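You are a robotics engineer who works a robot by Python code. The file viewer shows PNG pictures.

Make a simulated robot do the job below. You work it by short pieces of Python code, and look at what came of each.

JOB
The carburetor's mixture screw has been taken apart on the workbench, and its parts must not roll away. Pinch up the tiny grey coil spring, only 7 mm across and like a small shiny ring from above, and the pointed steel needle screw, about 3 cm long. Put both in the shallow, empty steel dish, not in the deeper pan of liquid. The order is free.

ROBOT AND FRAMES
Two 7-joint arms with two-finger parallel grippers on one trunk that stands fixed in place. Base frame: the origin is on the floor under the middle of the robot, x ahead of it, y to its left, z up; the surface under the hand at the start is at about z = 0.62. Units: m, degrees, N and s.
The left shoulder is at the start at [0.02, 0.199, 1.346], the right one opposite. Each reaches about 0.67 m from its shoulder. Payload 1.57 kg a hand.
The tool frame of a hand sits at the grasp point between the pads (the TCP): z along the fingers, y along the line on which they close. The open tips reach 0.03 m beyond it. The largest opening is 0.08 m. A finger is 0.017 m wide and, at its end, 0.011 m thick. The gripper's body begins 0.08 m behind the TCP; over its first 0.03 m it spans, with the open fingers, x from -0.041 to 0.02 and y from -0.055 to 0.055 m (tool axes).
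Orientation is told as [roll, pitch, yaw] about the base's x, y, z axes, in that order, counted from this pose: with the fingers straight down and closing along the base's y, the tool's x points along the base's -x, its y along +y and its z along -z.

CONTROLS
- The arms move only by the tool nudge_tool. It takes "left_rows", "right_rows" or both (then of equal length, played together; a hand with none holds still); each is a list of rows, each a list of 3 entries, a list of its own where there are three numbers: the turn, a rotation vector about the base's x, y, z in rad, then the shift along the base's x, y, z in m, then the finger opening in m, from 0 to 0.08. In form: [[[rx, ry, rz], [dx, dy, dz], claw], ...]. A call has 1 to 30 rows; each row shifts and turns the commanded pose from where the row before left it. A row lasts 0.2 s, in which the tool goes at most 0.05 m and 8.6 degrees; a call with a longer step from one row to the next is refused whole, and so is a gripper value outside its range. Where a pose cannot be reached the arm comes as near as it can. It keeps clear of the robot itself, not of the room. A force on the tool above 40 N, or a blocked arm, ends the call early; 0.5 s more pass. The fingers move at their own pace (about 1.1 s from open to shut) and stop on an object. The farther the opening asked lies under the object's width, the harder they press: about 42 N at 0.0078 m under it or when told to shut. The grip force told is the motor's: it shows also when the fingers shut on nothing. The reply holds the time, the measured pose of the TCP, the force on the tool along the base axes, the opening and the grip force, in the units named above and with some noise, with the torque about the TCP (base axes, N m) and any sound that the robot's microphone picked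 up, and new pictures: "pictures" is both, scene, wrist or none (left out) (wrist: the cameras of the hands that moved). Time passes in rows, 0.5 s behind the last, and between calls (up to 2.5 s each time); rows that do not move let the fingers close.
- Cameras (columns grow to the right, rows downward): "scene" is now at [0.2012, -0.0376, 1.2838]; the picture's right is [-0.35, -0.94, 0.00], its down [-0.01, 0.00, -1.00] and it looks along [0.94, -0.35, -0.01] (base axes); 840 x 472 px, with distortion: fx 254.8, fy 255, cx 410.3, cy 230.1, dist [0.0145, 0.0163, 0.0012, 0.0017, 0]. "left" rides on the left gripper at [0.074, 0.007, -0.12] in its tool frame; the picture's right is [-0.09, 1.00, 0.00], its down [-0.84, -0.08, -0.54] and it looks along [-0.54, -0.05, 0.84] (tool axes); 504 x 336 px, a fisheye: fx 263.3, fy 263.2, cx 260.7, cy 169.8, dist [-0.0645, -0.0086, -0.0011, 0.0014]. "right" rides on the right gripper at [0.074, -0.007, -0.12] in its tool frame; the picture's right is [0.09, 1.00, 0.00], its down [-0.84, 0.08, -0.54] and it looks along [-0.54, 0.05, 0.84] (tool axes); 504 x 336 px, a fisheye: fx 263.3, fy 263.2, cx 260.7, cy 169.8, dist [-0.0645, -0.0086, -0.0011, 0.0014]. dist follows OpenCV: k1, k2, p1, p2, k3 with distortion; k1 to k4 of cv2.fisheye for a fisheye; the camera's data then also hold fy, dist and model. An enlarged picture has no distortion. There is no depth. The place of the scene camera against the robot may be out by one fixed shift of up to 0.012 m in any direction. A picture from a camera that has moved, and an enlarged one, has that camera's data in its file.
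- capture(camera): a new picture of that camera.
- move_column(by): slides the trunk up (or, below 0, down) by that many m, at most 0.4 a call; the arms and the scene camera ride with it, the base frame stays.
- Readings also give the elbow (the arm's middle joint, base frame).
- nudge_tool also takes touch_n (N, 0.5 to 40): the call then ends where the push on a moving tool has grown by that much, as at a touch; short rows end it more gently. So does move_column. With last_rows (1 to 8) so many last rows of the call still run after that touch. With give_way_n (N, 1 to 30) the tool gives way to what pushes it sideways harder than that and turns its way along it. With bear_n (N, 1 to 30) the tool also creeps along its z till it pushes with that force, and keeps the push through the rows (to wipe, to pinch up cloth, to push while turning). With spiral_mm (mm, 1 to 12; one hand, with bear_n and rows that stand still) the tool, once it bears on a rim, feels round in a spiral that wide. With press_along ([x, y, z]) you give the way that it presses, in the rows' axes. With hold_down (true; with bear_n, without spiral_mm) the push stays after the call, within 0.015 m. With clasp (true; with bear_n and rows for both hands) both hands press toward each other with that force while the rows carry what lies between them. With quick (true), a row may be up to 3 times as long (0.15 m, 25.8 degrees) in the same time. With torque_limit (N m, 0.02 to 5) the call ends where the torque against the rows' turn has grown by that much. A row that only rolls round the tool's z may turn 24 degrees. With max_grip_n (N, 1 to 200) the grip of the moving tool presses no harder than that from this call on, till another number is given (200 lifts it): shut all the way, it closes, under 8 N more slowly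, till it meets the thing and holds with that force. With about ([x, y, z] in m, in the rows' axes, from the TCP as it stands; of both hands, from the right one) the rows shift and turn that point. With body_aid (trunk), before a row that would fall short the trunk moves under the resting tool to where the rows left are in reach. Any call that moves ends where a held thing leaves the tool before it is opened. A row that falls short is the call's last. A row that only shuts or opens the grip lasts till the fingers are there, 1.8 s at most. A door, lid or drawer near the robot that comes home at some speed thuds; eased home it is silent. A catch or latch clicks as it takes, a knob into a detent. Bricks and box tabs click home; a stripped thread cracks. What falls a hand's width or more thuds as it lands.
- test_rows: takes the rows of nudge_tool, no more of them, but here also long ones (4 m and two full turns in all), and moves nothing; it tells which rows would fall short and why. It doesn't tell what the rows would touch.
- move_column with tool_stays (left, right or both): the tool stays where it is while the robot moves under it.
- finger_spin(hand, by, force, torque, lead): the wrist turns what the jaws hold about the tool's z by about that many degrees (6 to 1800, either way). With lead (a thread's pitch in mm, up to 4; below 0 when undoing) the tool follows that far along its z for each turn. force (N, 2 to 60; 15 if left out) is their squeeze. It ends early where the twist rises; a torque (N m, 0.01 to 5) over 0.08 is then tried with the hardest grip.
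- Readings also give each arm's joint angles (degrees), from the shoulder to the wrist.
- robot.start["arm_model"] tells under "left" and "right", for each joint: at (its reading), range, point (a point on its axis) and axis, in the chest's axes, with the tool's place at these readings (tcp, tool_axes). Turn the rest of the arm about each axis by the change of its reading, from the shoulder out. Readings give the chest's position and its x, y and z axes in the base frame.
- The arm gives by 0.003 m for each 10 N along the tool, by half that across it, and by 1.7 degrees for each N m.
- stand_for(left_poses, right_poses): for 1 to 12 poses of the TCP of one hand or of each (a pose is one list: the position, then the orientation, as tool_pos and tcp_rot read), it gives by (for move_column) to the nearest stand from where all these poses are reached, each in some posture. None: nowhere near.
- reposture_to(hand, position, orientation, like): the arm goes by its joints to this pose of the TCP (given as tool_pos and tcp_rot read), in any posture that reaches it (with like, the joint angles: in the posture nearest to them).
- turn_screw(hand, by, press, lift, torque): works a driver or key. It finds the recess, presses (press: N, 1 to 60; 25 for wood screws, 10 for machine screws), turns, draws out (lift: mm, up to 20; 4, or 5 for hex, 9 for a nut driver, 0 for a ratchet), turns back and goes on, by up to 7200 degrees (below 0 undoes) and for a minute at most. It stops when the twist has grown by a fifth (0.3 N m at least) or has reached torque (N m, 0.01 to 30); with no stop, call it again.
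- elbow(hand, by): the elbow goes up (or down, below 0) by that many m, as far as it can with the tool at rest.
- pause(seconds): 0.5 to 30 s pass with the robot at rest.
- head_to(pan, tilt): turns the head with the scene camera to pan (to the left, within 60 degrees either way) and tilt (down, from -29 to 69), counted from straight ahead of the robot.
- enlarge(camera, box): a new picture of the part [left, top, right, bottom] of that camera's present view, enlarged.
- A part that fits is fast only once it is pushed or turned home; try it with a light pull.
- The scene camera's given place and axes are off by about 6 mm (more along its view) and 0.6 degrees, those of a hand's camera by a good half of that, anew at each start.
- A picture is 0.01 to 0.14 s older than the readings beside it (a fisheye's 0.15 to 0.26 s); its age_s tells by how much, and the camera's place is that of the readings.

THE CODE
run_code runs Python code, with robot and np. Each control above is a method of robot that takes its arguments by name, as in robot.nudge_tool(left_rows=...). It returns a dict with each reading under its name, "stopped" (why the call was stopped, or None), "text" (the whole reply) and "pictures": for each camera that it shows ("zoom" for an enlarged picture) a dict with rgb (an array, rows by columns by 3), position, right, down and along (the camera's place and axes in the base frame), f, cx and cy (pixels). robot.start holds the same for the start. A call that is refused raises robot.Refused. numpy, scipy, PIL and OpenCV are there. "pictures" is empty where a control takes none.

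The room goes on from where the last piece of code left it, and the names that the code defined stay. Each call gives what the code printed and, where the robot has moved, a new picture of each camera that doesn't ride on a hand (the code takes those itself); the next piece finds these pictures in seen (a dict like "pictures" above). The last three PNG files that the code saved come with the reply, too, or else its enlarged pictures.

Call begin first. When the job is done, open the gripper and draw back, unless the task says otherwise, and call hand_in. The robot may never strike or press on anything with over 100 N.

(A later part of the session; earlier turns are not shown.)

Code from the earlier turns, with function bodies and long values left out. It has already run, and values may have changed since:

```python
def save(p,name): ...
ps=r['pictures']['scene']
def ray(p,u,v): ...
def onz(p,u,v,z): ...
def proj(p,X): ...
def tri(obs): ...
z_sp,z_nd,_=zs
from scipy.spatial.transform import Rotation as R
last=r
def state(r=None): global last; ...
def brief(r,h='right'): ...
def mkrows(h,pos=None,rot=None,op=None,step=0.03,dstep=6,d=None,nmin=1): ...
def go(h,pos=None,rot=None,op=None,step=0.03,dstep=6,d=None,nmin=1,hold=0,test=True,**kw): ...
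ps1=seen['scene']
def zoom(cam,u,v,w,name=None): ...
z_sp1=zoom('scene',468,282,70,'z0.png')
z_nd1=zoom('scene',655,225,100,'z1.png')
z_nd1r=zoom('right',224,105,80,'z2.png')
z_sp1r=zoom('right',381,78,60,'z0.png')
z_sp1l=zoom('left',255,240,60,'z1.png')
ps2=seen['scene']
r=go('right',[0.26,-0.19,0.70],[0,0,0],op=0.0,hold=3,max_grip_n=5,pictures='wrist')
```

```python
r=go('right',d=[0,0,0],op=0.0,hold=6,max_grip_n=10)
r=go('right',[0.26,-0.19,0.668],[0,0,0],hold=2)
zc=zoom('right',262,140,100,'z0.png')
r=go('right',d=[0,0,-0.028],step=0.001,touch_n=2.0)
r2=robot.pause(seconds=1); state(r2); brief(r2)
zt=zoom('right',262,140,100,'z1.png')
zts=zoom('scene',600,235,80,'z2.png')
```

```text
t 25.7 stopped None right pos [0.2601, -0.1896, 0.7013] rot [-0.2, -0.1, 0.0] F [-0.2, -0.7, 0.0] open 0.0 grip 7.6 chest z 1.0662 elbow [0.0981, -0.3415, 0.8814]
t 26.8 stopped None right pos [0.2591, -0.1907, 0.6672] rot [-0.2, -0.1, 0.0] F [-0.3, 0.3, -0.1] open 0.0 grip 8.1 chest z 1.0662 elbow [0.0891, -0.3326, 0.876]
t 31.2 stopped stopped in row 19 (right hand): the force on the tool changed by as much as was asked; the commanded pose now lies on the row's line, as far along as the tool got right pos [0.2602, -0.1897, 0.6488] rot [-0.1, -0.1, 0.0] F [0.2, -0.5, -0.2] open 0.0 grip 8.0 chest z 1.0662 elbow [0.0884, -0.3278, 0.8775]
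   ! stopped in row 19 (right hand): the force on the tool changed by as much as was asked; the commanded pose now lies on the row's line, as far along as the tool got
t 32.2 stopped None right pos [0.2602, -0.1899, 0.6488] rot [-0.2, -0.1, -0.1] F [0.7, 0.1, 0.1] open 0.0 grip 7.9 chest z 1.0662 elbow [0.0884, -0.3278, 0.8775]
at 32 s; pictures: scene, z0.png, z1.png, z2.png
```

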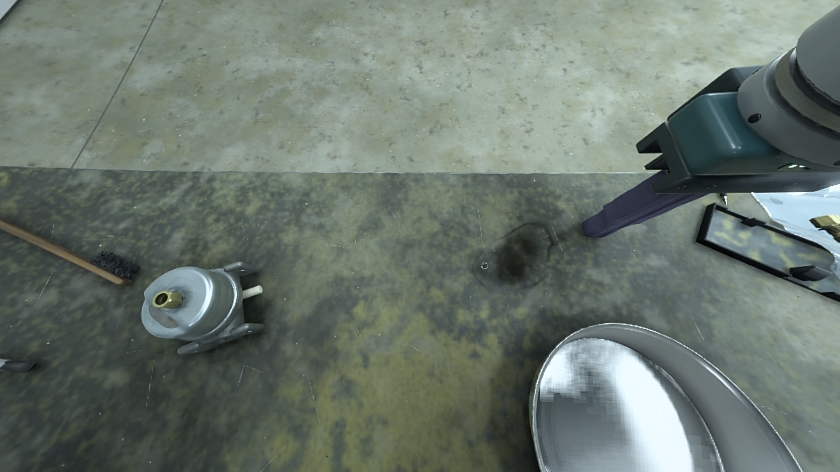

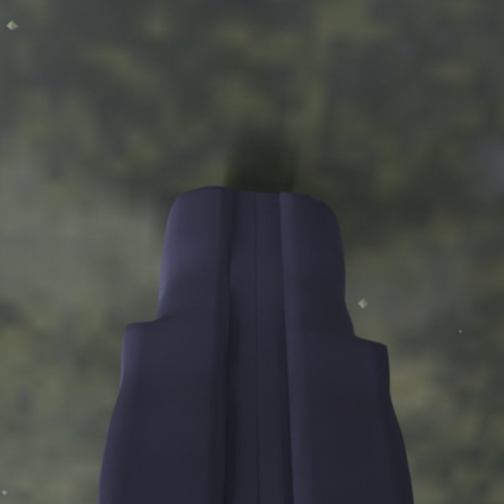

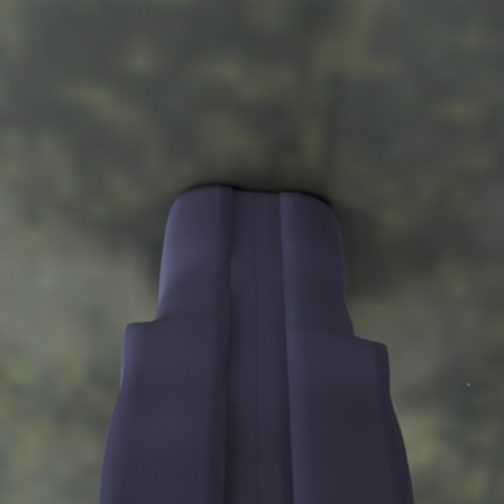

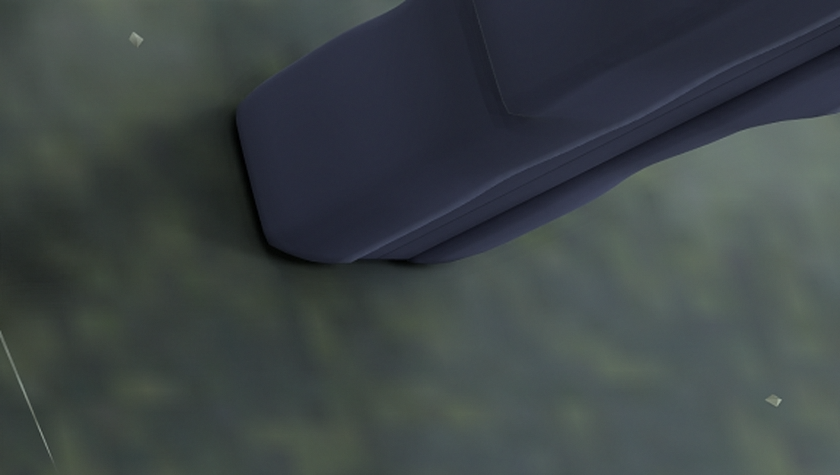

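```python
for i in range(3):
    r=go('right',d=[0,0,-0.0004],hold=4,test=False)
    if r['right_force'][2]>3 or r['right_force'][2]<-3: break
zt2=zoom('right',262,140,100)
r=go('right',d=[0,0,0.03],step=0.01,hold=2)
```

```text
t 33.2 stopped None right pos [0.2602, -0.1899, 0.6488] rot [-0.2, -0.1, 0.0] F [0.4, 0.6, -0.4] open 0.0 grip 8.1 chest z 1.0662 elbow [0.0884, -0.3278, 0.8775]
t 34.3 stopped None right pos [0.2602, -0.1899, 0.6488] rot [-0.1, 0.0, 0.0] F [-0.3, 0.9, 2.8] open 0.0 grip 8.2 chest z 1.0662 elbow [0.0884, -0.3278, 0.8775]
t 35.4 stopped None right pos [0.2602, -0.1899, 0.6488] rot [-0.1, 0.0, 0.0] F [-0.6, -0.1, 2.8] open 0.0 grip 8.0 chest z 1.0662 elbow [0.0884, -0.3278, 0.8775]
t 36.5 stopped None right pos [0.2598, -0.1904, 0.6786] rot [-0.2, -0.1, -0.1] F [0.0, 0.1, -0.7] open 0.0 grip 8.0 chest z 1.0662 elbow [0.0893, -0.3334, 0.8802]
at 37 s; pictures: scene, 087_zoom.png
```

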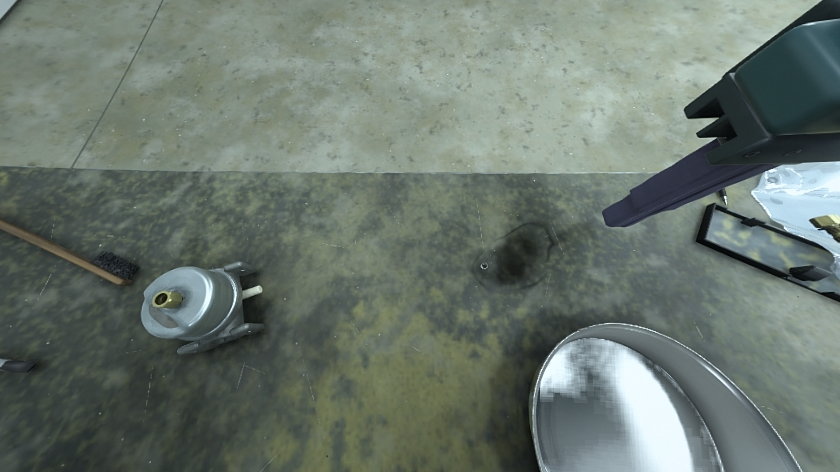

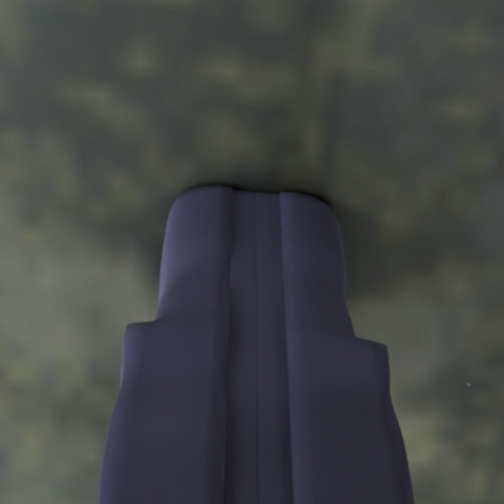

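```python
ZB=0.6188
print('tip edge in cam',onz(zt2,258,191,ZB), onz(zt2,232,188,ZB), onz(zt2,280,192,ZB))
r=go('right',[0.26,-0.19,0.70],[0,0,0],op=0.03,max_grip_n=10)
views=[]
def view(P,name=None,w=84):
    r=robot.pause(seconds=0.6); state(r)
    p=robot.capture(camera='right')['pictures']['right']
    u,v=proj(p,P)[0]
    b=[int(round(x)) for x in (u-w/2,v-w/2,u+w/2,v+w/2)]
    z=robot.enlarge(camera='right',box=b)['pictures']['zoom']
    z['tcp']=np.array(r['right_tool_pos']); z['rot']=r['right_tcp_rot']; z['full']=p
    if name: save(z,name)
    return z
SP=np.array([0.2197,-0.077,0.628])
r=go('right',[0.22,-0.077,0.69],[0,0,0],hold=2)
v0=view(SP,'z0.png'); save(v0['full'],'r.png')
```

```text
tip edge in cam [ 0.2511 -0.1893  0.6188] [ 0.251  -0.1926  0.6188] [ 0.251  -0.1864  0.6188]
t 37.3 stopped None right pos [0.2603, -0.1917, 0.701] rot [0.3, 0.3, 0.1] F [0.9, 0.0, 0.3] open 0.03 grip 0.0 chest z 1.0662 elbow [0.0937, -0.3387, 0.8843]
t 38.9 stopped None right pos [0.2191, -0.0757, 0.6894] rot [0.0, -0.3, -0.1] F [0.6, 0.0, 0.6] open 0.03 grip 0.0 chest z 1.0662 elbow [0.1029, -0.2601, 0.8459]
at 39 s; pictures: scene, z0.png, r.png
```

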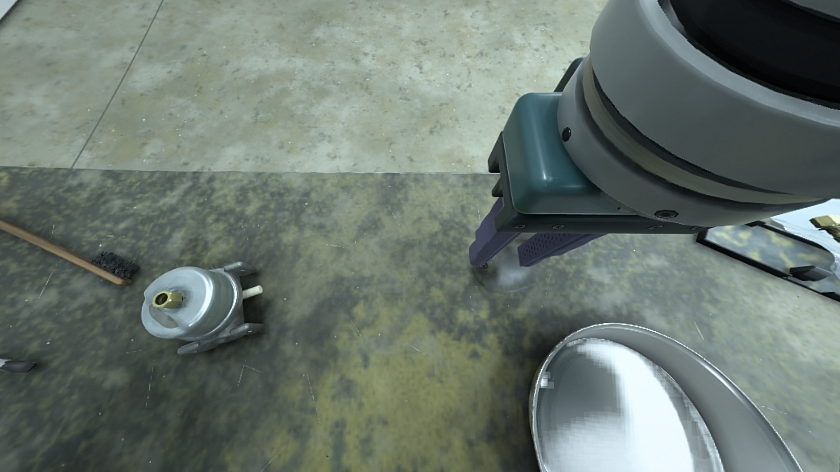

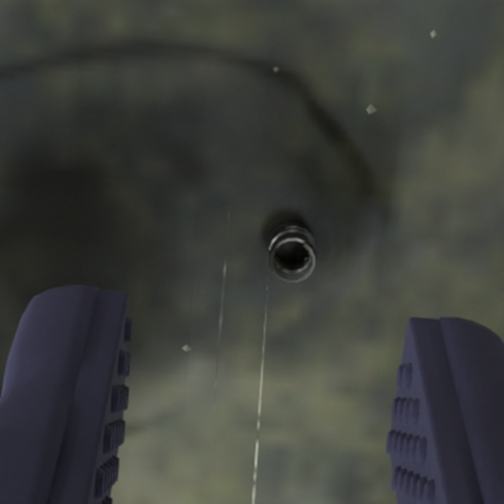

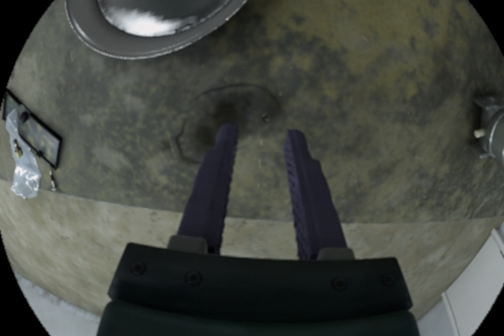

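```python
for zz in (0.624,0.626,0.628): print(onz(v0,293,259,zz))
print('base',onz(v0,291,249,ZB))
S=onz(v0,293,259,0.626)
r=go('right',[S[0],S[1],0.666],[0,0,0],op=0.022,step=0.008,hold=2)
v1=view(S,'z0.png',w=70); print(v1['tcp'],v1['rot'])
zs1=zoom('scene',484,266,60,'z1.png')
pl=robot.capture(camera='left')['pictures']['left']; u,v=proj(pl,S)[0]
zl=zoom('left',u,v,50,'z2.png')
```

```text
[ 0.2199 -0.0716  0.624 ]
[ 0.2191 -0.0717  0.626 ]
[ 0.2183 -0.0719  0.628 ]
base [ 0.2206 -0.0717  0.6188]
t 41.0 stopped None right pos [0.22, -0.071, 0.6658] rot [0.1, 0.3, -0.1] F [0.0, 0.0, -0.1] open 0.0267 grip 0.1 chest z 1.0662 elbow [0.0992, -0.2533, 0.8463]
[ 0.2199 -0.0709  0.6657] [0.1, 0.3, -0.1]
at 42 s; pictures: scene, z0.png, z1.png, z2.png
```

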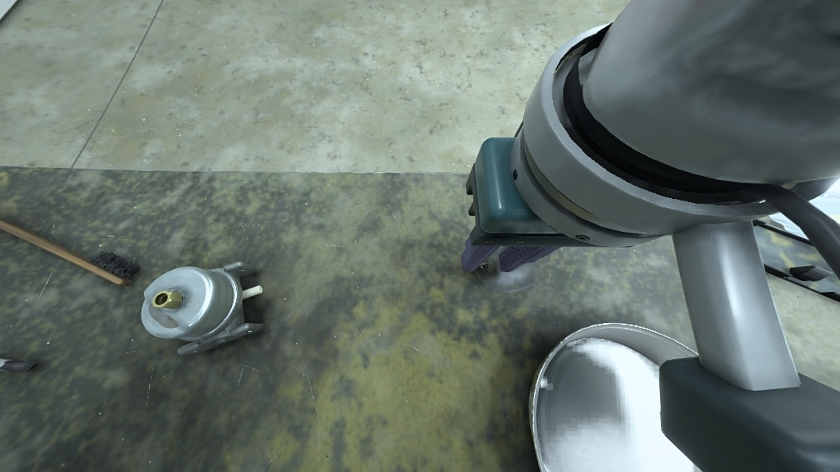

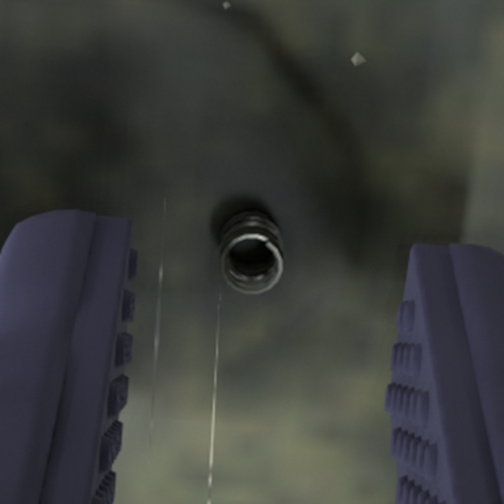

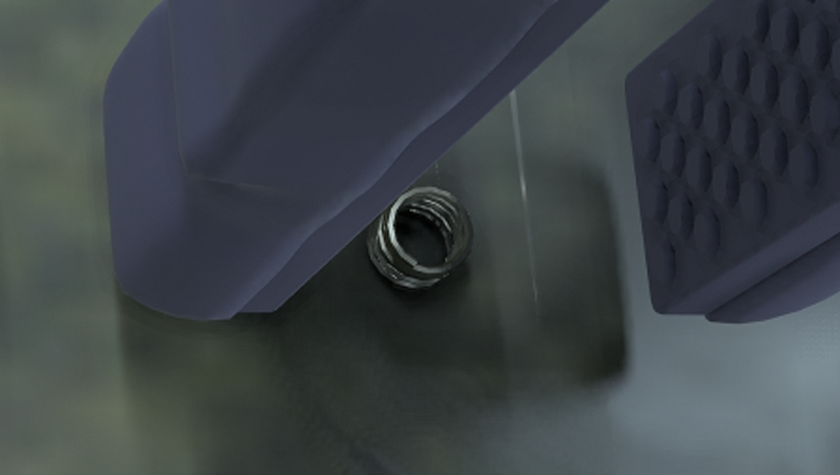

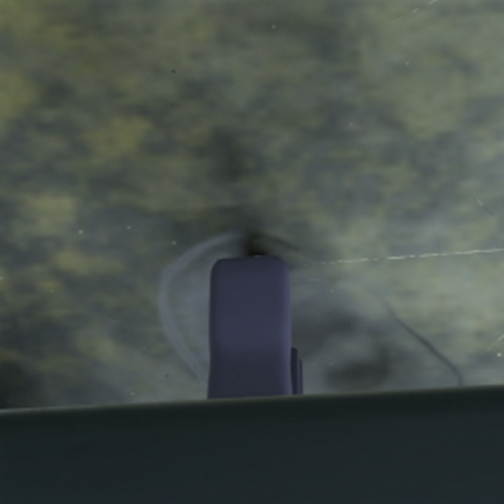

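```python
zt_=v1['tcp'][2]-0.03
a=onz(v1,131,219,zt_); b=onz(v1,412,244,zt_); print('tips',a,b,(a+b)/2,np.linalg.norm(a-b),'tcp',v1['tcp'])
print(tri([(v0,293,259),(v1,252,263)]))
for zz in (0.624,0.626,0.628): print(onz(v1,252,263,zz))
print('base',onz(v1,249,239,ZB))
print(np.linalg.norm(onz(v1,220,263,0.626)-onz(v1,284,263,0.626)))
brief(robot.pause(seconds=1))
```

```text
tips [ 0.2115 -0.0834  0.6357] [ 0.2116 -0.058   0.6357] [ 0.2116 -0.0707  0.6357] 0.025368122883402507 tcp [ 0.2199 -0.0709  0.6657]
(array([ 0.2187, -0.0718,  0.627 ]), [3.0103839435976926e-05, 3.0103839436011505e-05])
[ 0.22   -0.0717  0.624 ]
[ 0.2191 -0.0718  0.626 ]
[ 0.2182 -0.0719  0.628 ]
base [ 0.2198 -0.0721  0.6188]
0.006176472772723905
t 42.6 stopped None right pos [0.2199, -0.0709, 0.6658] rot [0.1, 0.3, -0.1] F [0.3, 0.3, -0.3] open 0.0237 grip 0.0 chest z 1.0662 elbow [0.0992, -0.2533, 0.8463]
at 43 s; pictures: scene
```

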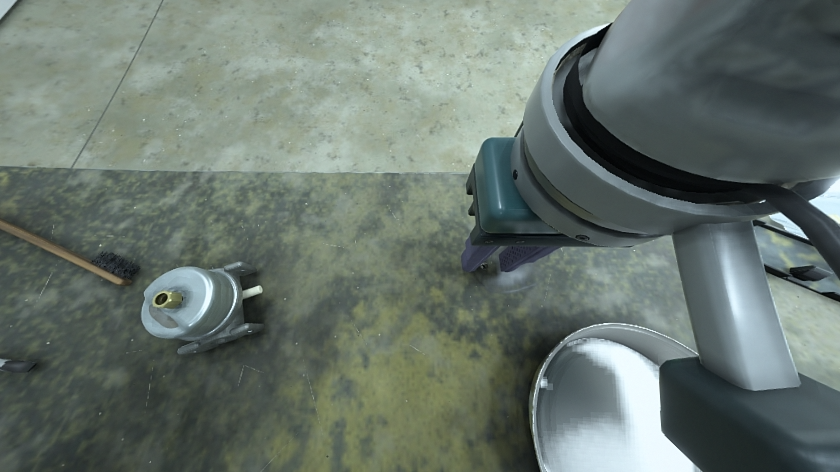

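```python
r=go('right',[0.2195,-0.0721,0.659],[0,0,0],op=0.018,step=0.004,hold=6)
r=go('right',[0.2195,-0.0721,0.6503],[0,0,0],op=0.018,step=0.002,hold=3,touch_n=2.5)
v2=view(S,'z0.png',w=70); print(v2['tcp'],v2['rot'],last['right_opening'])
zs1=zoom('scene',484,266,60,'z1.png')
```

```text
t 44.3 stopped None right pos [0.2194, -0.0722, 0.6585] rot [-0.2, -0.2, 0.0] F [1.0, 0.5, 0.4] open 0.018 grip 0.1 chest z 1.0662 elbow [0.0972, -0.2563, 0.8436]
t 46.1 stopped None right pos [0.2191, -0.0717, 0.6519] rot [-0.2, -0.2, 0.0] F [0.3, -0.9, 0.9] open 0.018 grip 0.1 chest z 1.0662 elbow [0.0945, -0.2543, 0.8446]
[ 0.2192 -0.0718  0.6519] [-0.2, -0.2, 0.0] 0.018
at 47 s; pictures: scene, z0.png, z1.png
```

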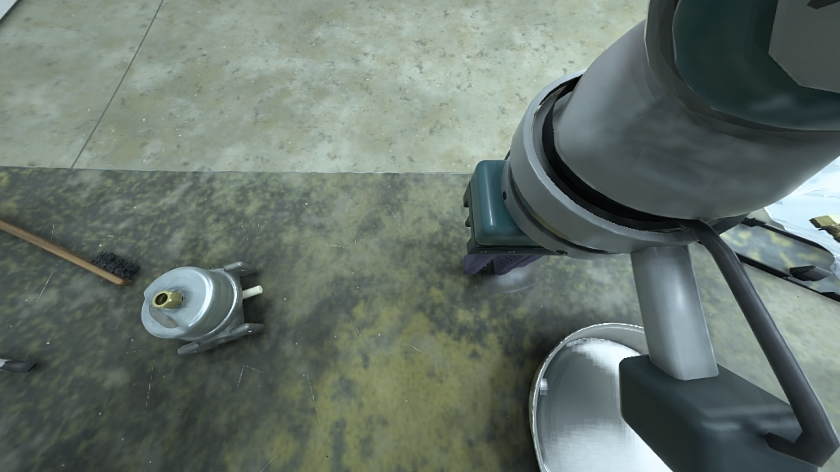

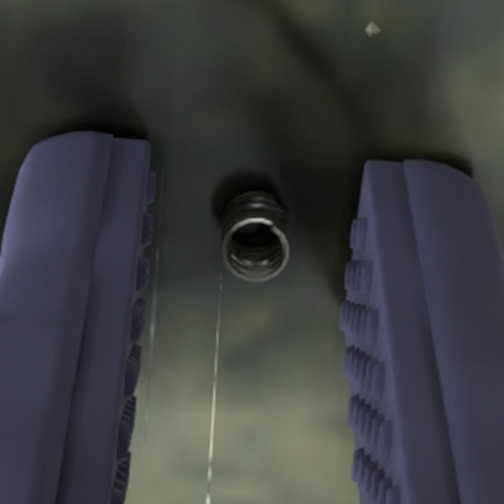

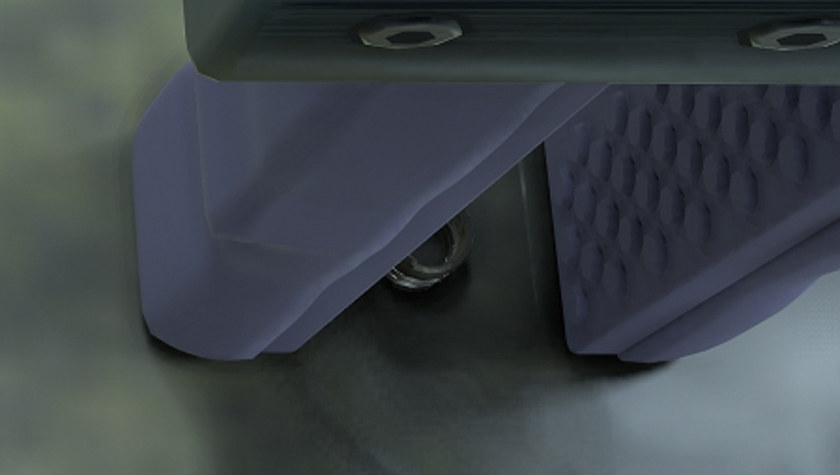

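```python
r=go('right',d=[0,0,-0.0018],step=0.001,hold=4,touch_n=2.5,test=False)
v2=view(S,'z0.png',w=70); print(v2['tcp'],v2['rot'],last['right_opening'])
```

```text
t 48.1 stopped None right pos [0.2188, -0.0721, 0.6501] rot [-0.2, -0.2, -0.1] F [1.1, 1.0, 0.8] open 0.0178 grip 0.2 chest z 1.0662 elbow [0.0968, -0.257, 0.8458]
[ 0.2188 -0.0721  0.6501] [-0.2, -0.2, -0.1] 0.0178
at 49 s; pictures: scene, z0.png
```

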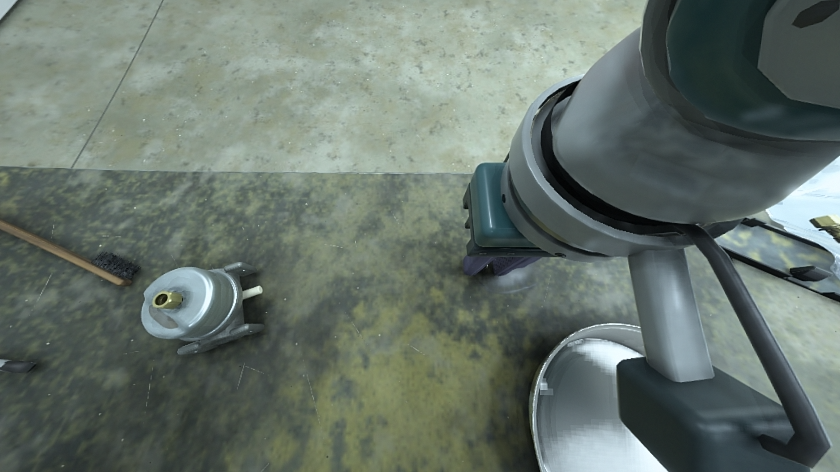

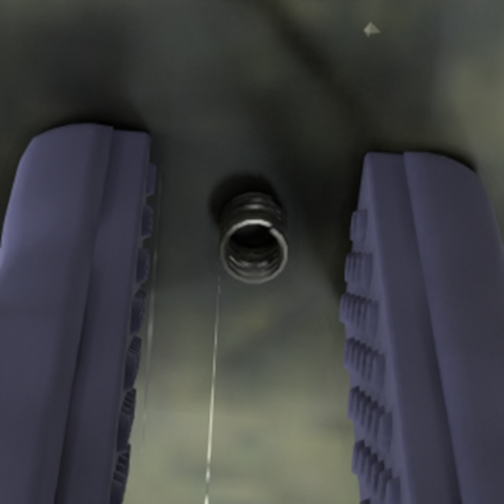

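```python
r=go('right',d=[0,0,0],op=0.0,hold=8,test=False,max_grip_n=5)
r=robot.pause(seconds=1.0); state(r); brief(r)
v3=view(S,'z0.png',w=70); brief(last)
```

```text
t 51.7 stopped None right pos [0.2185, -0.072, 0.6501] rot [-0.2, -0.1, 0.0] F [-0.1, -0.8, 0.0] open 0.0062 grip 7.3 chest z 1.0662 elbow [0.0968, -0.257, 0.8458]
t 52.7 stopped None right pos [0.2185, -0.072, 0.6501] rot [-0.2, -0.1, 0.0] F [-0.8, 1.3, -0.3] open 0.0062 grip 7.7 chest z 1.0662 elbow [0.0968, -0.257, 0.8458]
t 53.3 stopped None right pos [0.2185, -0.072, 0.6501] rot [-0.2, -0.1, 0.0] F [-0.7, 0.3, -1.0] open 0.0062 grip 7.3 chest z 1.0662 elbow [0.0968, -0.257, 0.8458]
at 53 s; pictures: scene, z0.png
```

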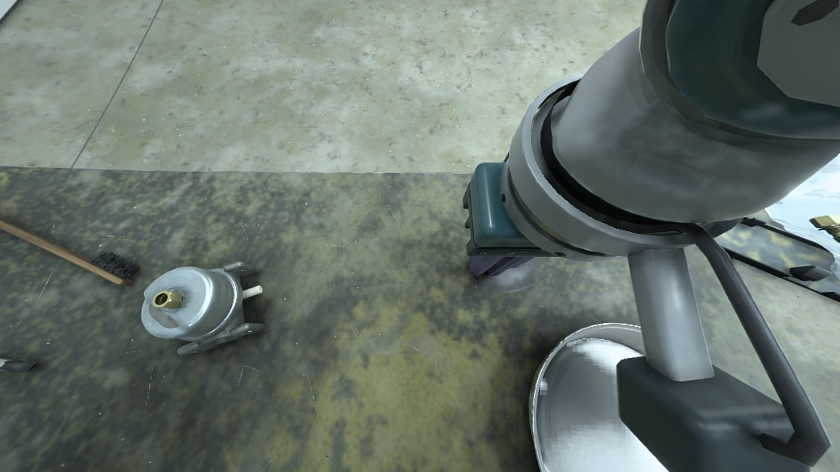

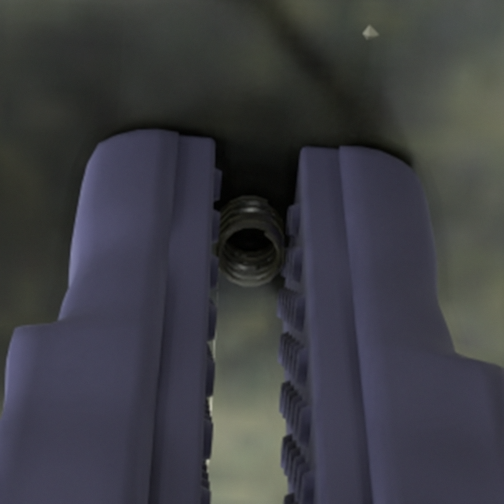

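```python
r=go('right',d=[0,0,0.02],step=0.004,hold=1)
r=go('right',d=[0,0,0.05],step=0.01,hold=1)
def tipview(name=None,w=70):
    P=np.array(last['right_tool_pos'])+R.from_euler('xyz',last['right_tcp_rot'],degrees=True).apply([0,0,-0.027])
    return view(P,name,w)
v4=tipview('z0.png'); save(v4['full'],'r.png')
# rim circle fit from scene pictures
from scipy.optimize import least_squares
obs=[(ps,[(459,372),(551,380),(497,326),(514,429)]),(ps1,[(495,385),(555,324),(667,445),(620,355),(508,350)]),(ps2,[(530,410),(612,323),(750,397),(690,345),(550,353)])]
def res(x):
    out=[]
    for p,pts in obs:
        for u,v in pts:
            X=onz(p,u,v,x[2]); out.append(np.hypot(X[0]-x[0],X[1]-x[1])-x[3])
    return out
s=least_squares(res,[0.09,-0.17,0.65,0.08]); print(s.x,np.round(s.fun,4))
```

```text
t 54.8 stopped None right pos [0.2199, -0.0743, 0.6702] rot [-0.1, -0.2, -0.1] F [0.0, 1.3, -0.4] open 0.0062 grip 7.3 chest z 1.0662 elbow [0.1, -0.2583, 0.8441]
t 56.4 stopped None right pos [0.2184, -0.0718, 0.7194] rot [-0.2, -0.1, -0.1] F [0.4, -0.2, -0.4] open 0.0062 grip 7.2 chest z 1.0659 elbow [0.1219, -0.2579, 0.8561]
[ 0.0938 -0.1567  0.6762  0.0749] [-0.0002  0.0019 -0.0004 -0.001   0.0004 -0.0004 -0.0009 -0.0025 -0.0008
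  0.0016 -0.0006  0.0009  0.002  -0.    ]
at 57 s; pictures: scene, z0.png, r.png
```

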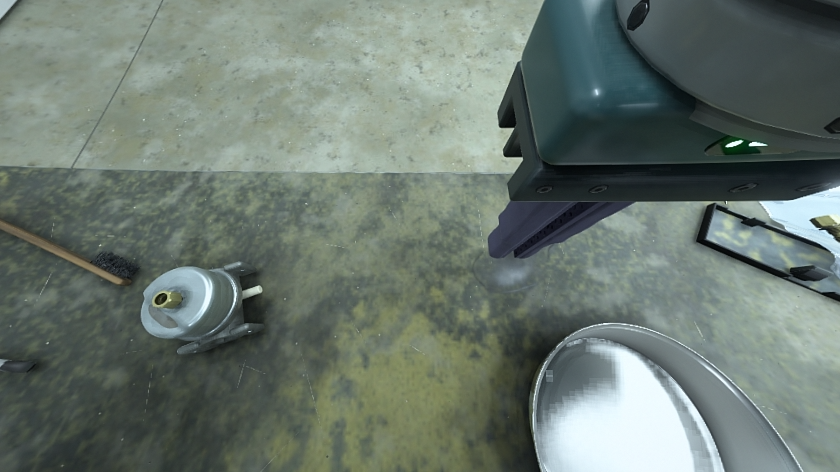

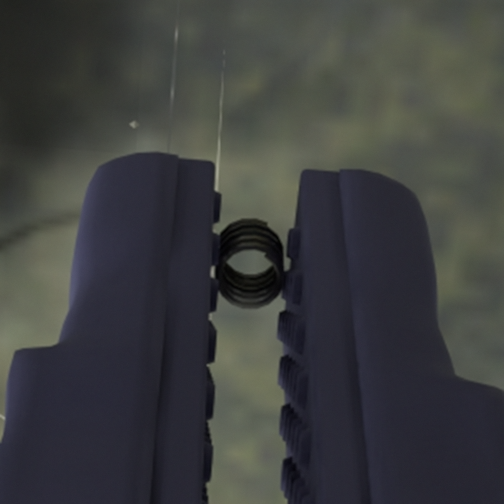

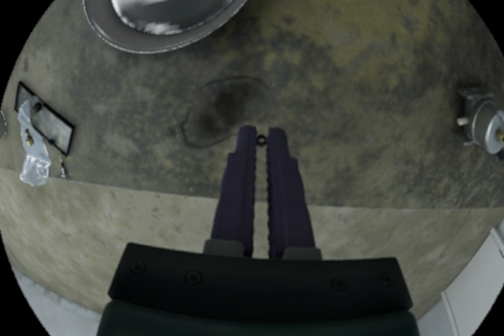

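```python
r=robot.move_column(by=0.08); state(r); brief(r)
r=go('right',[0.20,-0.157,0.76],[0,0,0],step=0.015,hold=1)
pr=robot.capture(camera='right')['pictures']['right']; save(pr,'r.png')
pl=robot.capture(camera='left')['pictures']['left']
u,v=proj(pl,[-0.02,0.28,0.66])[0]; print(u,v)
zp=robot.enlarge(camera='left',box=[20,50,150,180])['pictures']['zoom']; save(zp,'z0.png')
zd=robot.enlarge(camera='right',box=[170,0,350,120])['pictures']['zoom']; save(zd,'z1.png')
```

```text
t 58.5 stopped None right pos [0.2181, -0.0718, 0.7977] rot [-0.1, -0.1, 0.0] F [-0.2, -0.1, -0.2] open 0.0062 grip 7.5 chest z 1.1449 elbow [0.1258, -0.2614, 0.9375]
t 60.4 stopped None right pos [0.1983, -0.1565, 0.7615] rot [-0.1, -0.2, 0.0] F [-0.1, -0.3, 0.8] open 0.0062 grip 6.7 chest z 1.1462 elbow [0.0896, -0.3513, 0.9704]
86.00332928708914 91.21873614541843
at 60 s; pictures: scene, r.png, z0.png, z1.png
```

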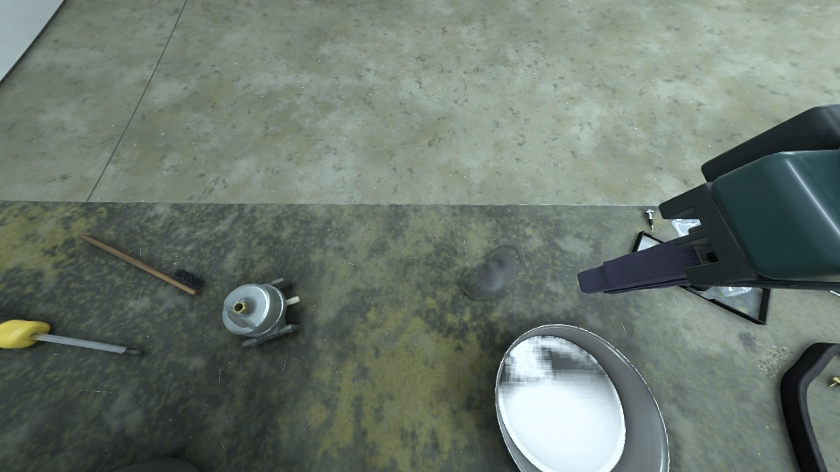

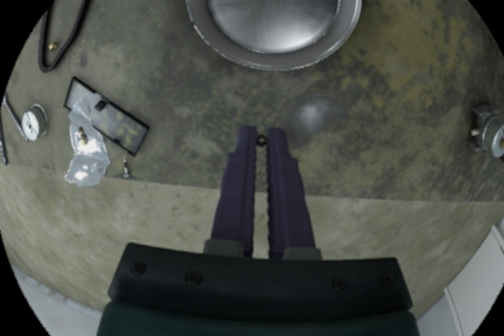

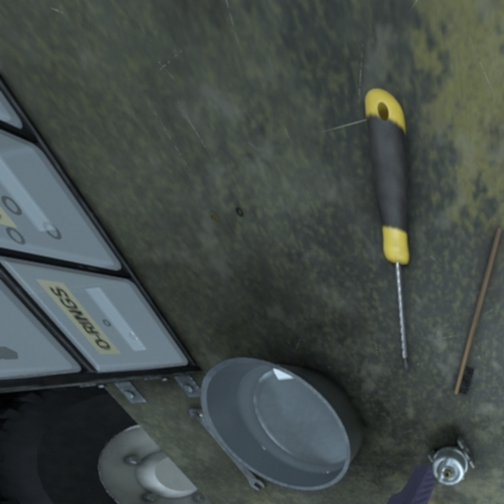

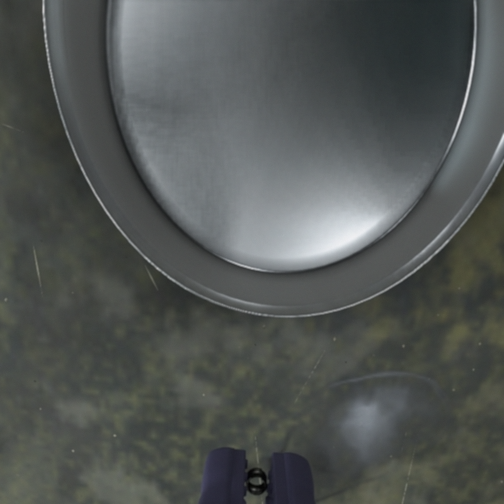

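```python
prA=pr
r=go('right',[0.11,-0.150,0.735],[0,0,0],step=0.012,hold=1)
r=robot.pause(seconds=0.5); state(r)
prB=robot.capture(camera='right')['pictures']['right']; save(prB,'r.png')
```

```text
t 62.6 stopped None right pos [0.1117, -0.1511, 0.7368] rot [-0.2, 0.2, 0.0] F [0.4, -0.3, -0.2] open 0.0062 grip 6.8 chest z 1.1462 elbow [0.0416, -0.3578, 0.9689]
at 63 s; pictures: scene, r.png
```

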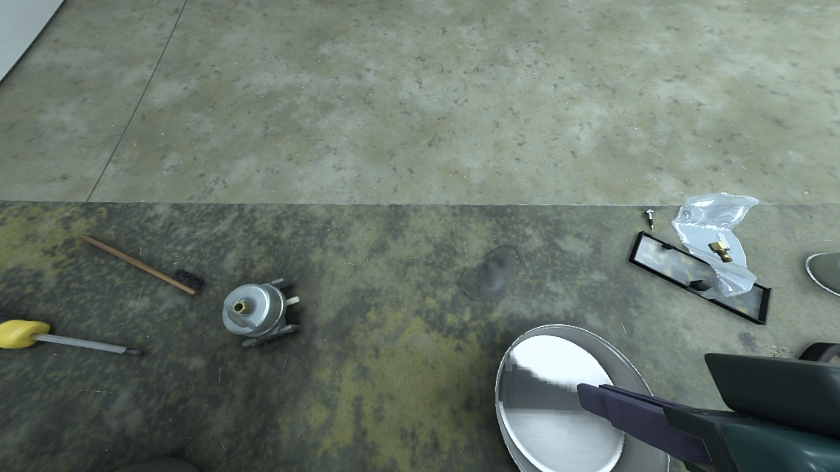

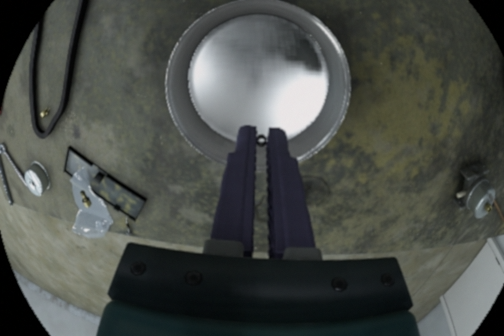

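```python
def fitc(obs,x0):
    def res(x):
        return [np.hypot(*(onz(p,u,v,x[2])[:2]-x[:2]))-x[3] for p,pts in obs for u,v in pts]
    s=least_squares(res,x0); return s.x,np.round(s.fun,4)
print('rim',fitc([(prB,[(165,82),(351,85),(200,153),(320,152),(200,18),(320,18)]),(zd,[(43,20),(285,317),(110,222),(460,222)])],[0.09,-0.155,0.66,0.075]))
print('floor',fitc([(prB,[(188,78),(329,80),(258,14),(210,127),(307,127)]),(zd,[(108,20),(477,20),(280,271),(160,205),(420,200)])],[0.09,-0.155,0.62,0.065]))
```

```text
rim (array([ 0.0925, -0.1554,  0.6605,  0.075 ]), array([ 0.0005, -0.0007, -0.0002,  0.0007, -0.0004,  0.001 , -0.0009,
        0.0003,  0.0005, -0.0009]))
floor (array([ 0.0927, -0.1548,  0.6301,  0.0633]), array([ 0.0012, -0.0005, -0.0002,  0.0003, -0.001 , -0.0009,  0.0005,
       -0.    , -0.0004,  0.0011]))
at 63 s; pictures: none, as the robot has not moved
```

```python
r=go('right',[0.10,-0.135,0.715],[0,0,0],step=0.008)
r=go('right',[0.10,-0.135,0.672],[0,0,0],step=0.005,touch_n=3,hold=1)
if r['stopped'] is None:
    r=go('right',d=[0,0,-0.024],step=0.0008,touch_n=2.0)
v5=tipview('z0.png'); brief(last); save(v5['full'],'r.png')
```

```text
t 64.2 stopped None right pos [0.0994, -0.1354, 0.7138] rot [0.3, 0.3, 0.5] F [0.2, 0.0, -1.1] open 0.0062 grip 6.9 chest z 1.1462 elbow [0.0291, -0.3453, 0.9585]
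t 66.4 stopped None right pos [0.1014, -0.1347, 0.6711] rot [0.5, -0.2, 0.0] F [-0.6, 0.3, -0.7] open 0.0062 grip 7.1 chest z 1.1448 elbow [0.0338, -0.3362, 0.9483]
t 69.3 stopped stopped in row 12 (right hand): the force on the tool changed by as much as was asked; the commanded pose now lies on the row's line, as far along as the tool got right pos [0.1008, -0.1352, 0.6638] rot [0.5, -0.2, -0.1] F [0.3, 0.1, 0.0] open 0.0062 grip 6.9 chest z 1.1448 elbow [0.0322, -0.3371, 0.947]
   ! stopped in row 12 (right hand): the force on the tool changed by as much as was asked; the commanded pose now lies on the row's line, as far along as the tool got
t 69.9 stopped None right pos [0.1007, -0.1354, 0.6638] rot [0.5, -0.2, -0.1] F [1.4, 0.4, 0.1] open 0.0062 grip 7.0 chest z 1.1448 elbow [0.0322, -0.3371, 0.947]
at 70 s; pictures: scene, z0.png, r.png
```

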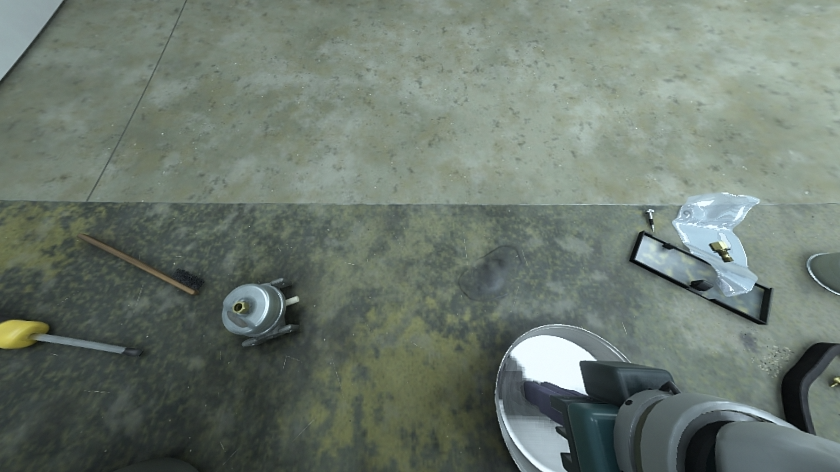

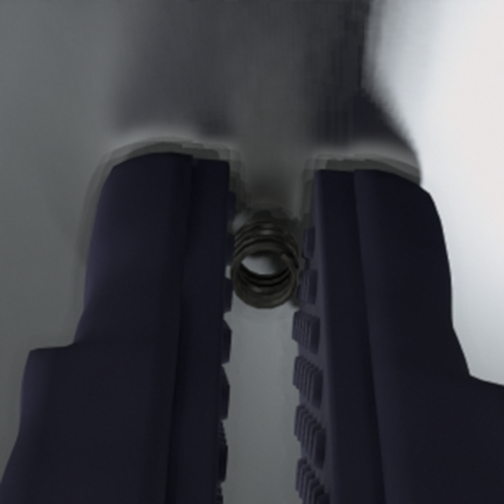

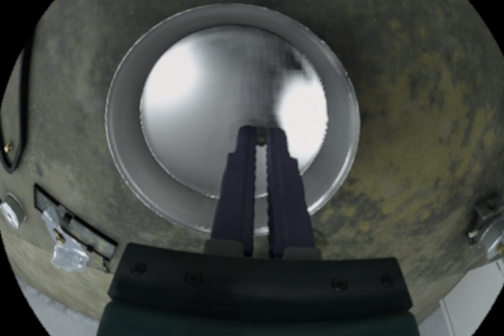

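```python
for i in range(6):
    r=go('right',d=[0,0,-0.0006],hold=4,test=False)
    if r['right_force'][2]>1.6: break
v5=tipview('z0.png'); brief(last)
```

```text
t 70.9 stopped None right pos [0.1007, -0.1354, 0.6638] rot [0.5, -0.2, -0.1] F [-0.5, -0.3, 0.3] open 0.0062 grip 7.3 chest z 1.1448 elbow [0.0322, -0.3371, 0.947]
t 72.0 stopped None right pos [0.1007, -0.1354, 0.6637] rot [0.4, -0.1, -0.1] F [-0.5, 0.1, 3.1] open 0.0062 grip 6.9 chest z 1.1448 elbow [0.0297, -0.3343, 0.9466]
t 72.6 stopped None right pos [0.1007, -0.1354, 0.6637] rot [0.4, -0.1, -0.1] F [0.1, 0.6, 2.8] open 0.0062 grip 6.9 chest z 1.1448 elbow [0.0297, -0.3343, 0.9466]
at 73 s; pictures: scene, z0.png
```

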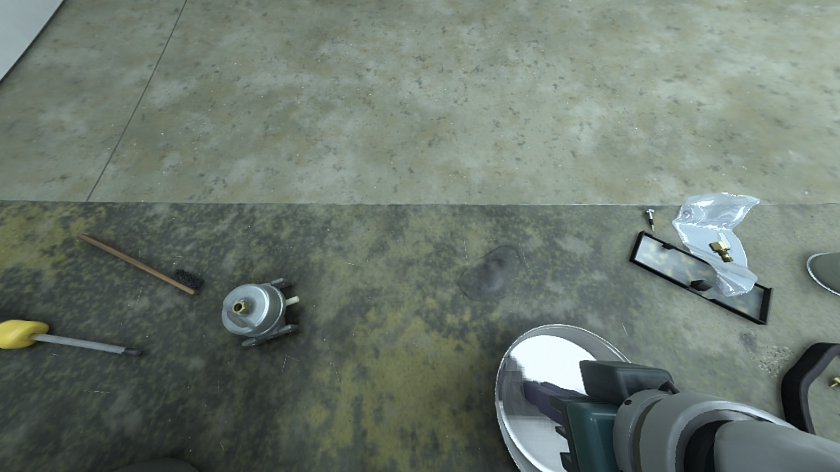

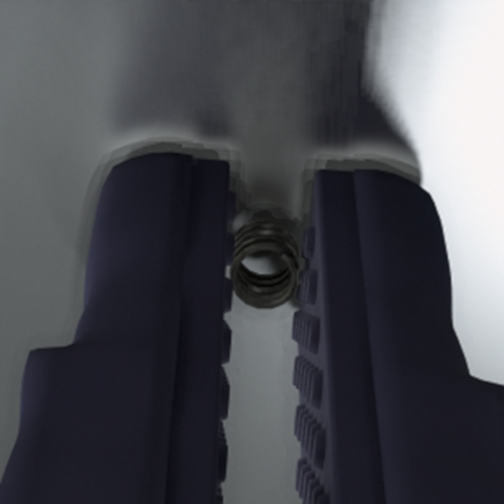

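```python
r=go('right',d=[0,0,0.0008],hold=2,test=False)
r=go('right',d=[0,0,0],op=0.02,hold=8,test=False)
v6=tipview('z0.png'); brief(last)
r=go('right',d=[0,0,0.015],step=0.004)
r=go('right',d=[0,0,0.055],step=0.012,hold=1)
v7=view([0.10,-0.135,0.636],'z1.png',w=70); save(v7['full'],'r.png')
```

```text
t 73.3 stopped None right pos [0.1008, -0.1353, 0.6638] rot [0.5, -0.2, -0.1] F [-0.1, 1.0, 0.0] open 0.0062 grip 6.9 chest z 1.1448 elbow [0.0323, -0.3356, 0.9483]
t 75.7 stopped None right pos [0.1007, -0.1356, 0.6638] rot [-0.1, -0.2, -0.4] F [0.1, -0.2, 0.7] open 0.0203 grip 0.2 chest z 1.1448 elbow [0.031, -0.3351, 0.946]
t 76.3 stopped None right pos [0.1007, -0.1356, 0.6638] rot [-0.1, -0.2, -0.4] F [-0.4, -0.7, 0.2] open 0.0203 grip 0.1 chest z 1.1448 elbow [0.031, -0.3351, 0.946]
t 77.7 stopped None right pos [0.0995, -0.1357, 0.6781] rot [-0.1, -0.2, -0.4] F [-0.5, -0.4, 0.3] open 0.0203 grip 0.1 chest z 1.1448 elbow [0.0309, -0.3365, 0.9514]
t 79.2 stopped None right pos [0.1014, -0.135, 0.735] rot [0.0, -0.2, -0.4] F [0.4, -0.6, -0.2] open 0.0203 grip 0.1 chest z 1.1448 elbow [0.0354, -0.3493, 0.958]
at 80 s; pictures: scene, z0.png, z1.png, r.png
```

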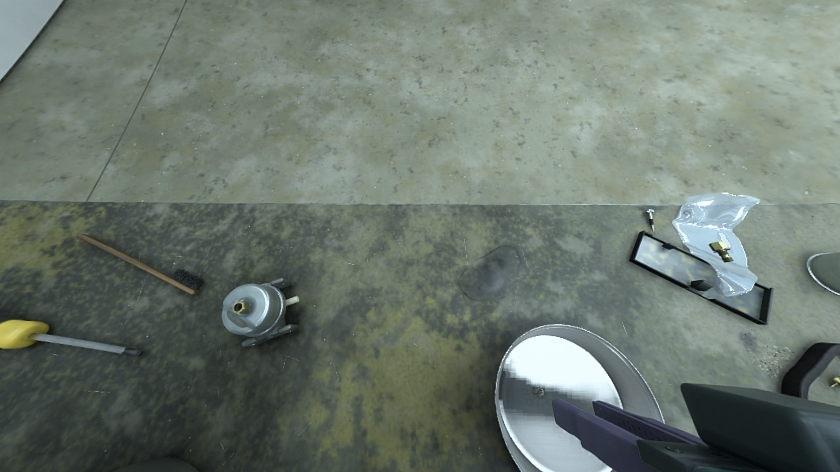

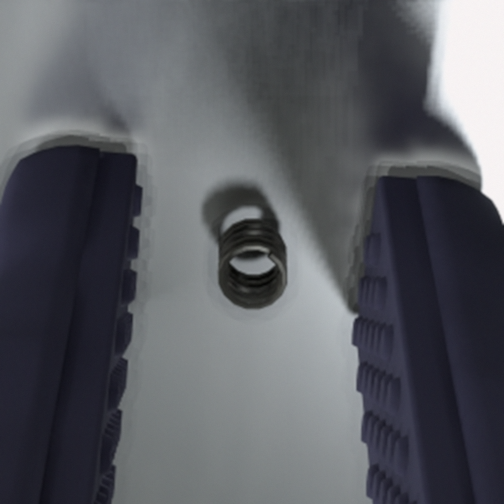

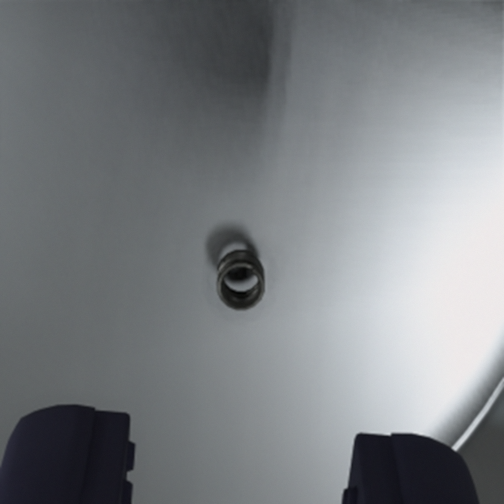

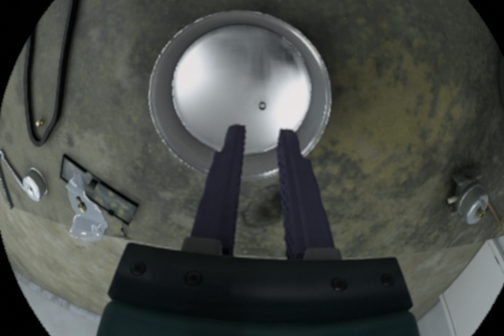

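```python
r=go('right',[0.16,-0.19,0.775],[0,0,0],step=0.02)
r=go('right',[0.27,-0.31,0.81],[0,0,0],step=0.025)
r=robot.move_column(by=-0.085); state(r); brief(r)
r=go('right',[0.305,-0.328,0.72],[0,0,0],step=0.015,hold=1)
N=np.array([0.305,-0.328,0.622])
n0=view(N,'z0.png',w=90); save(n0['full'],'r.png')
```

```text
t 81.1 stopped None right pos [0.1613, -0.1914, 0.7752] rot [0.1, -0.1, 0.1] F [-0.1, 0.7, 0.6] open 0.0203 grip 0.0 chest z 1.1448 elbow [0.0582, -0.39, 1.0035]
t 83.0 stopped None right pos [0.2673, -0.3087, 0.8109] rot [0.2, 0.2, 0.2] F [0.1, -0.9, -0.4] open 0.0203 grip 0.0 chest z 1.1448 elbow [0.0783, -0.4165, 1.0625]
t 84.5 stopped None right pos [0.2693, -0.3086, 0.7258] rot [0.1, 0.1, 0.1] F [0.2, -0.1, -0.5] open 0.0203 grip 0.0 chest z 1.0625 elbow [0.0776, -0.4172, 0.9805]
t 85.5 stopped None right pos [0.3042, -0.3298, 0.7191] rot [0.2, 0.3, 0.2] F [-0.2, 1.2, 0.0] open 0.0203 grip 0.1 chest z 1.0625 elbow [0.0994, -0.4058, 0.9634]
at 86 s; pictures: scene, z0.png, r.png
```

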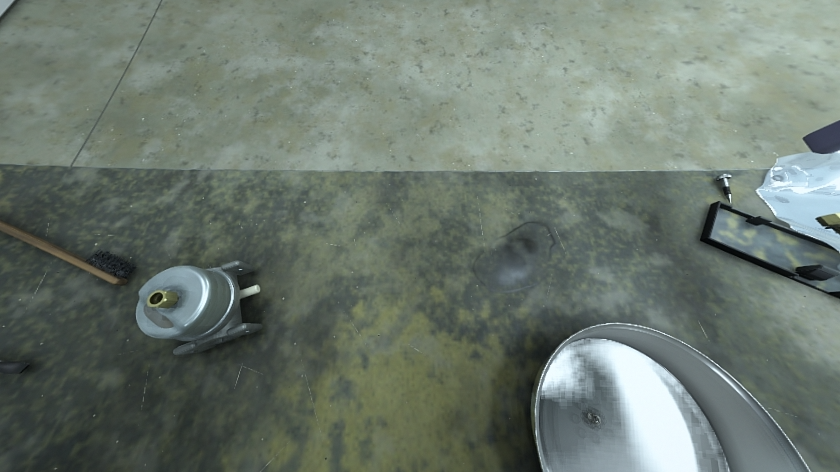

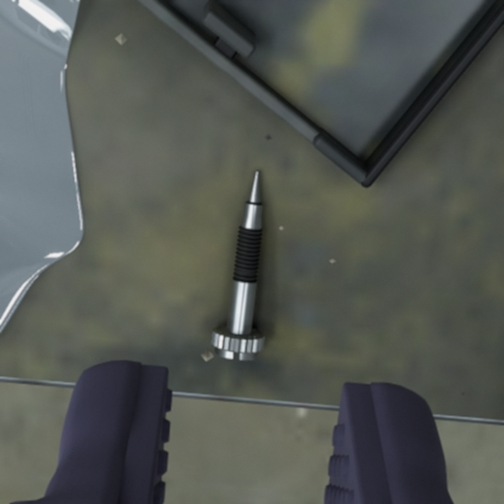

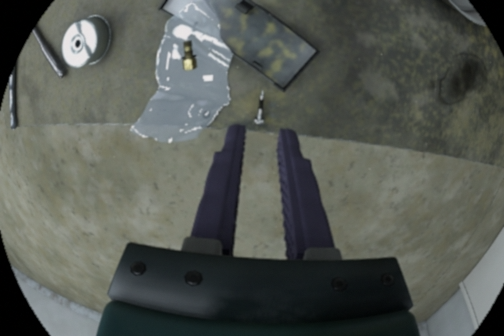

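```python
tip=onz(n0,258,170,ZB+0.0008); head=onz(n0,239,343,ZB+0.0045); end=onz(n0,237,356,ZB+0.0045)
print('tip',tip,'head',head,'end',end,'yaw',np.degrees(np.arctan2(*(head-tip)[[1,0]])))
print('head dia',np.linalg.norm(onz(n0,212,339,ZB+0.0045)-onz(n0,265,342,ZB+0.0045)))
print('shank',onz(n0,231,310,ZB+.0035),onz(n0,254,312,ZB+.0035),'thread',onz(n0,235,255,ZB+.0025),onz(n0,261,257,ZB+.0025))
print('under head',onz(n0,241,332,ZB+0.004),'thread start',onz(n0,245,282,ZB+.003),'thread end',onz(n0,251,229,ZB+.002))
print('frame corner',onz(n0,368,186,ZB+0.004),'bag',onz(n0,82,240,ZB+0.002),'edge',onz(n0,235,399,ZB))
```

```text
tip [ 0.2888 -0.3287  0.6196] head [ 0.3175 -0.3291  0.6233] end [ 0.3199 -0.3293  0.6233] yaw -0.8843881556367469
head dia 0.009167596850300469
shank [ 0.3121 -0.331   0.6223] [ 0.3121 -0.3271  0.6223] thread [ 0.3028 -0.3312  0.6213] [ 0.3027 -0.3268  0.6213]
under head [ 0.3157 -0.329   0.6228] thread start [ 0.3071 -0.3291  0.6218] thread end [ 0.2983 -0.3289  0.6208]
frame corner [ 0.2888 -0.3108  0.6228] bag [ 0.3028 -0.3569  0.6208] edge [ 0.3301 -0.3287  0.6188]
at 86 s; pictures: none, as the robot has not moved
```

```python
r=go('right',[0.305,-0.329,0.69],[0,0,-0.8],op=0.016,step=0.008,hold=2)
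r=go('right',[0.305,-0.329,0.664],[0,0,-0.8],op=0.016,step=0.005,hold=3,touch_n=3)
n1=view(N,'z0.png',w=90); brief(last)
zs1=zoom('scene',724,192,110,'z1.png')
```

```text
t 87.3 stopped None right pos [0.3053, -0.3272, 0.6895] rot [0.1, 0.1, -0.9] F [-0.4, -0.9, 0.0] open 0.0163 grip 0.1 chest z 1.0625 elbow [0.1026, -0.3984, 0.9508]
t 89.3 stopped None right pos [0.3047, -0.3296, 0.6654] rot [-0.1, -0.2, -0.9] F [0.3, 0.0, -0.2] open 0.0163 grip 0.0 chest z 1.0625 elbow [0.1038, -0.3883, 0.9389]
t 89.9 stopped None right pos [0.3047, -0.3298, 0.6654] rot [-0.1, -0.2, -0.9] F [0.2, 0.2, 0.6] open 0.0163 grip 0.0 chest z 1.0625 elbow [0.0992, -0.3888, 0.9408]
at 90 s; pictures: scene, z0.png, z1.png
```

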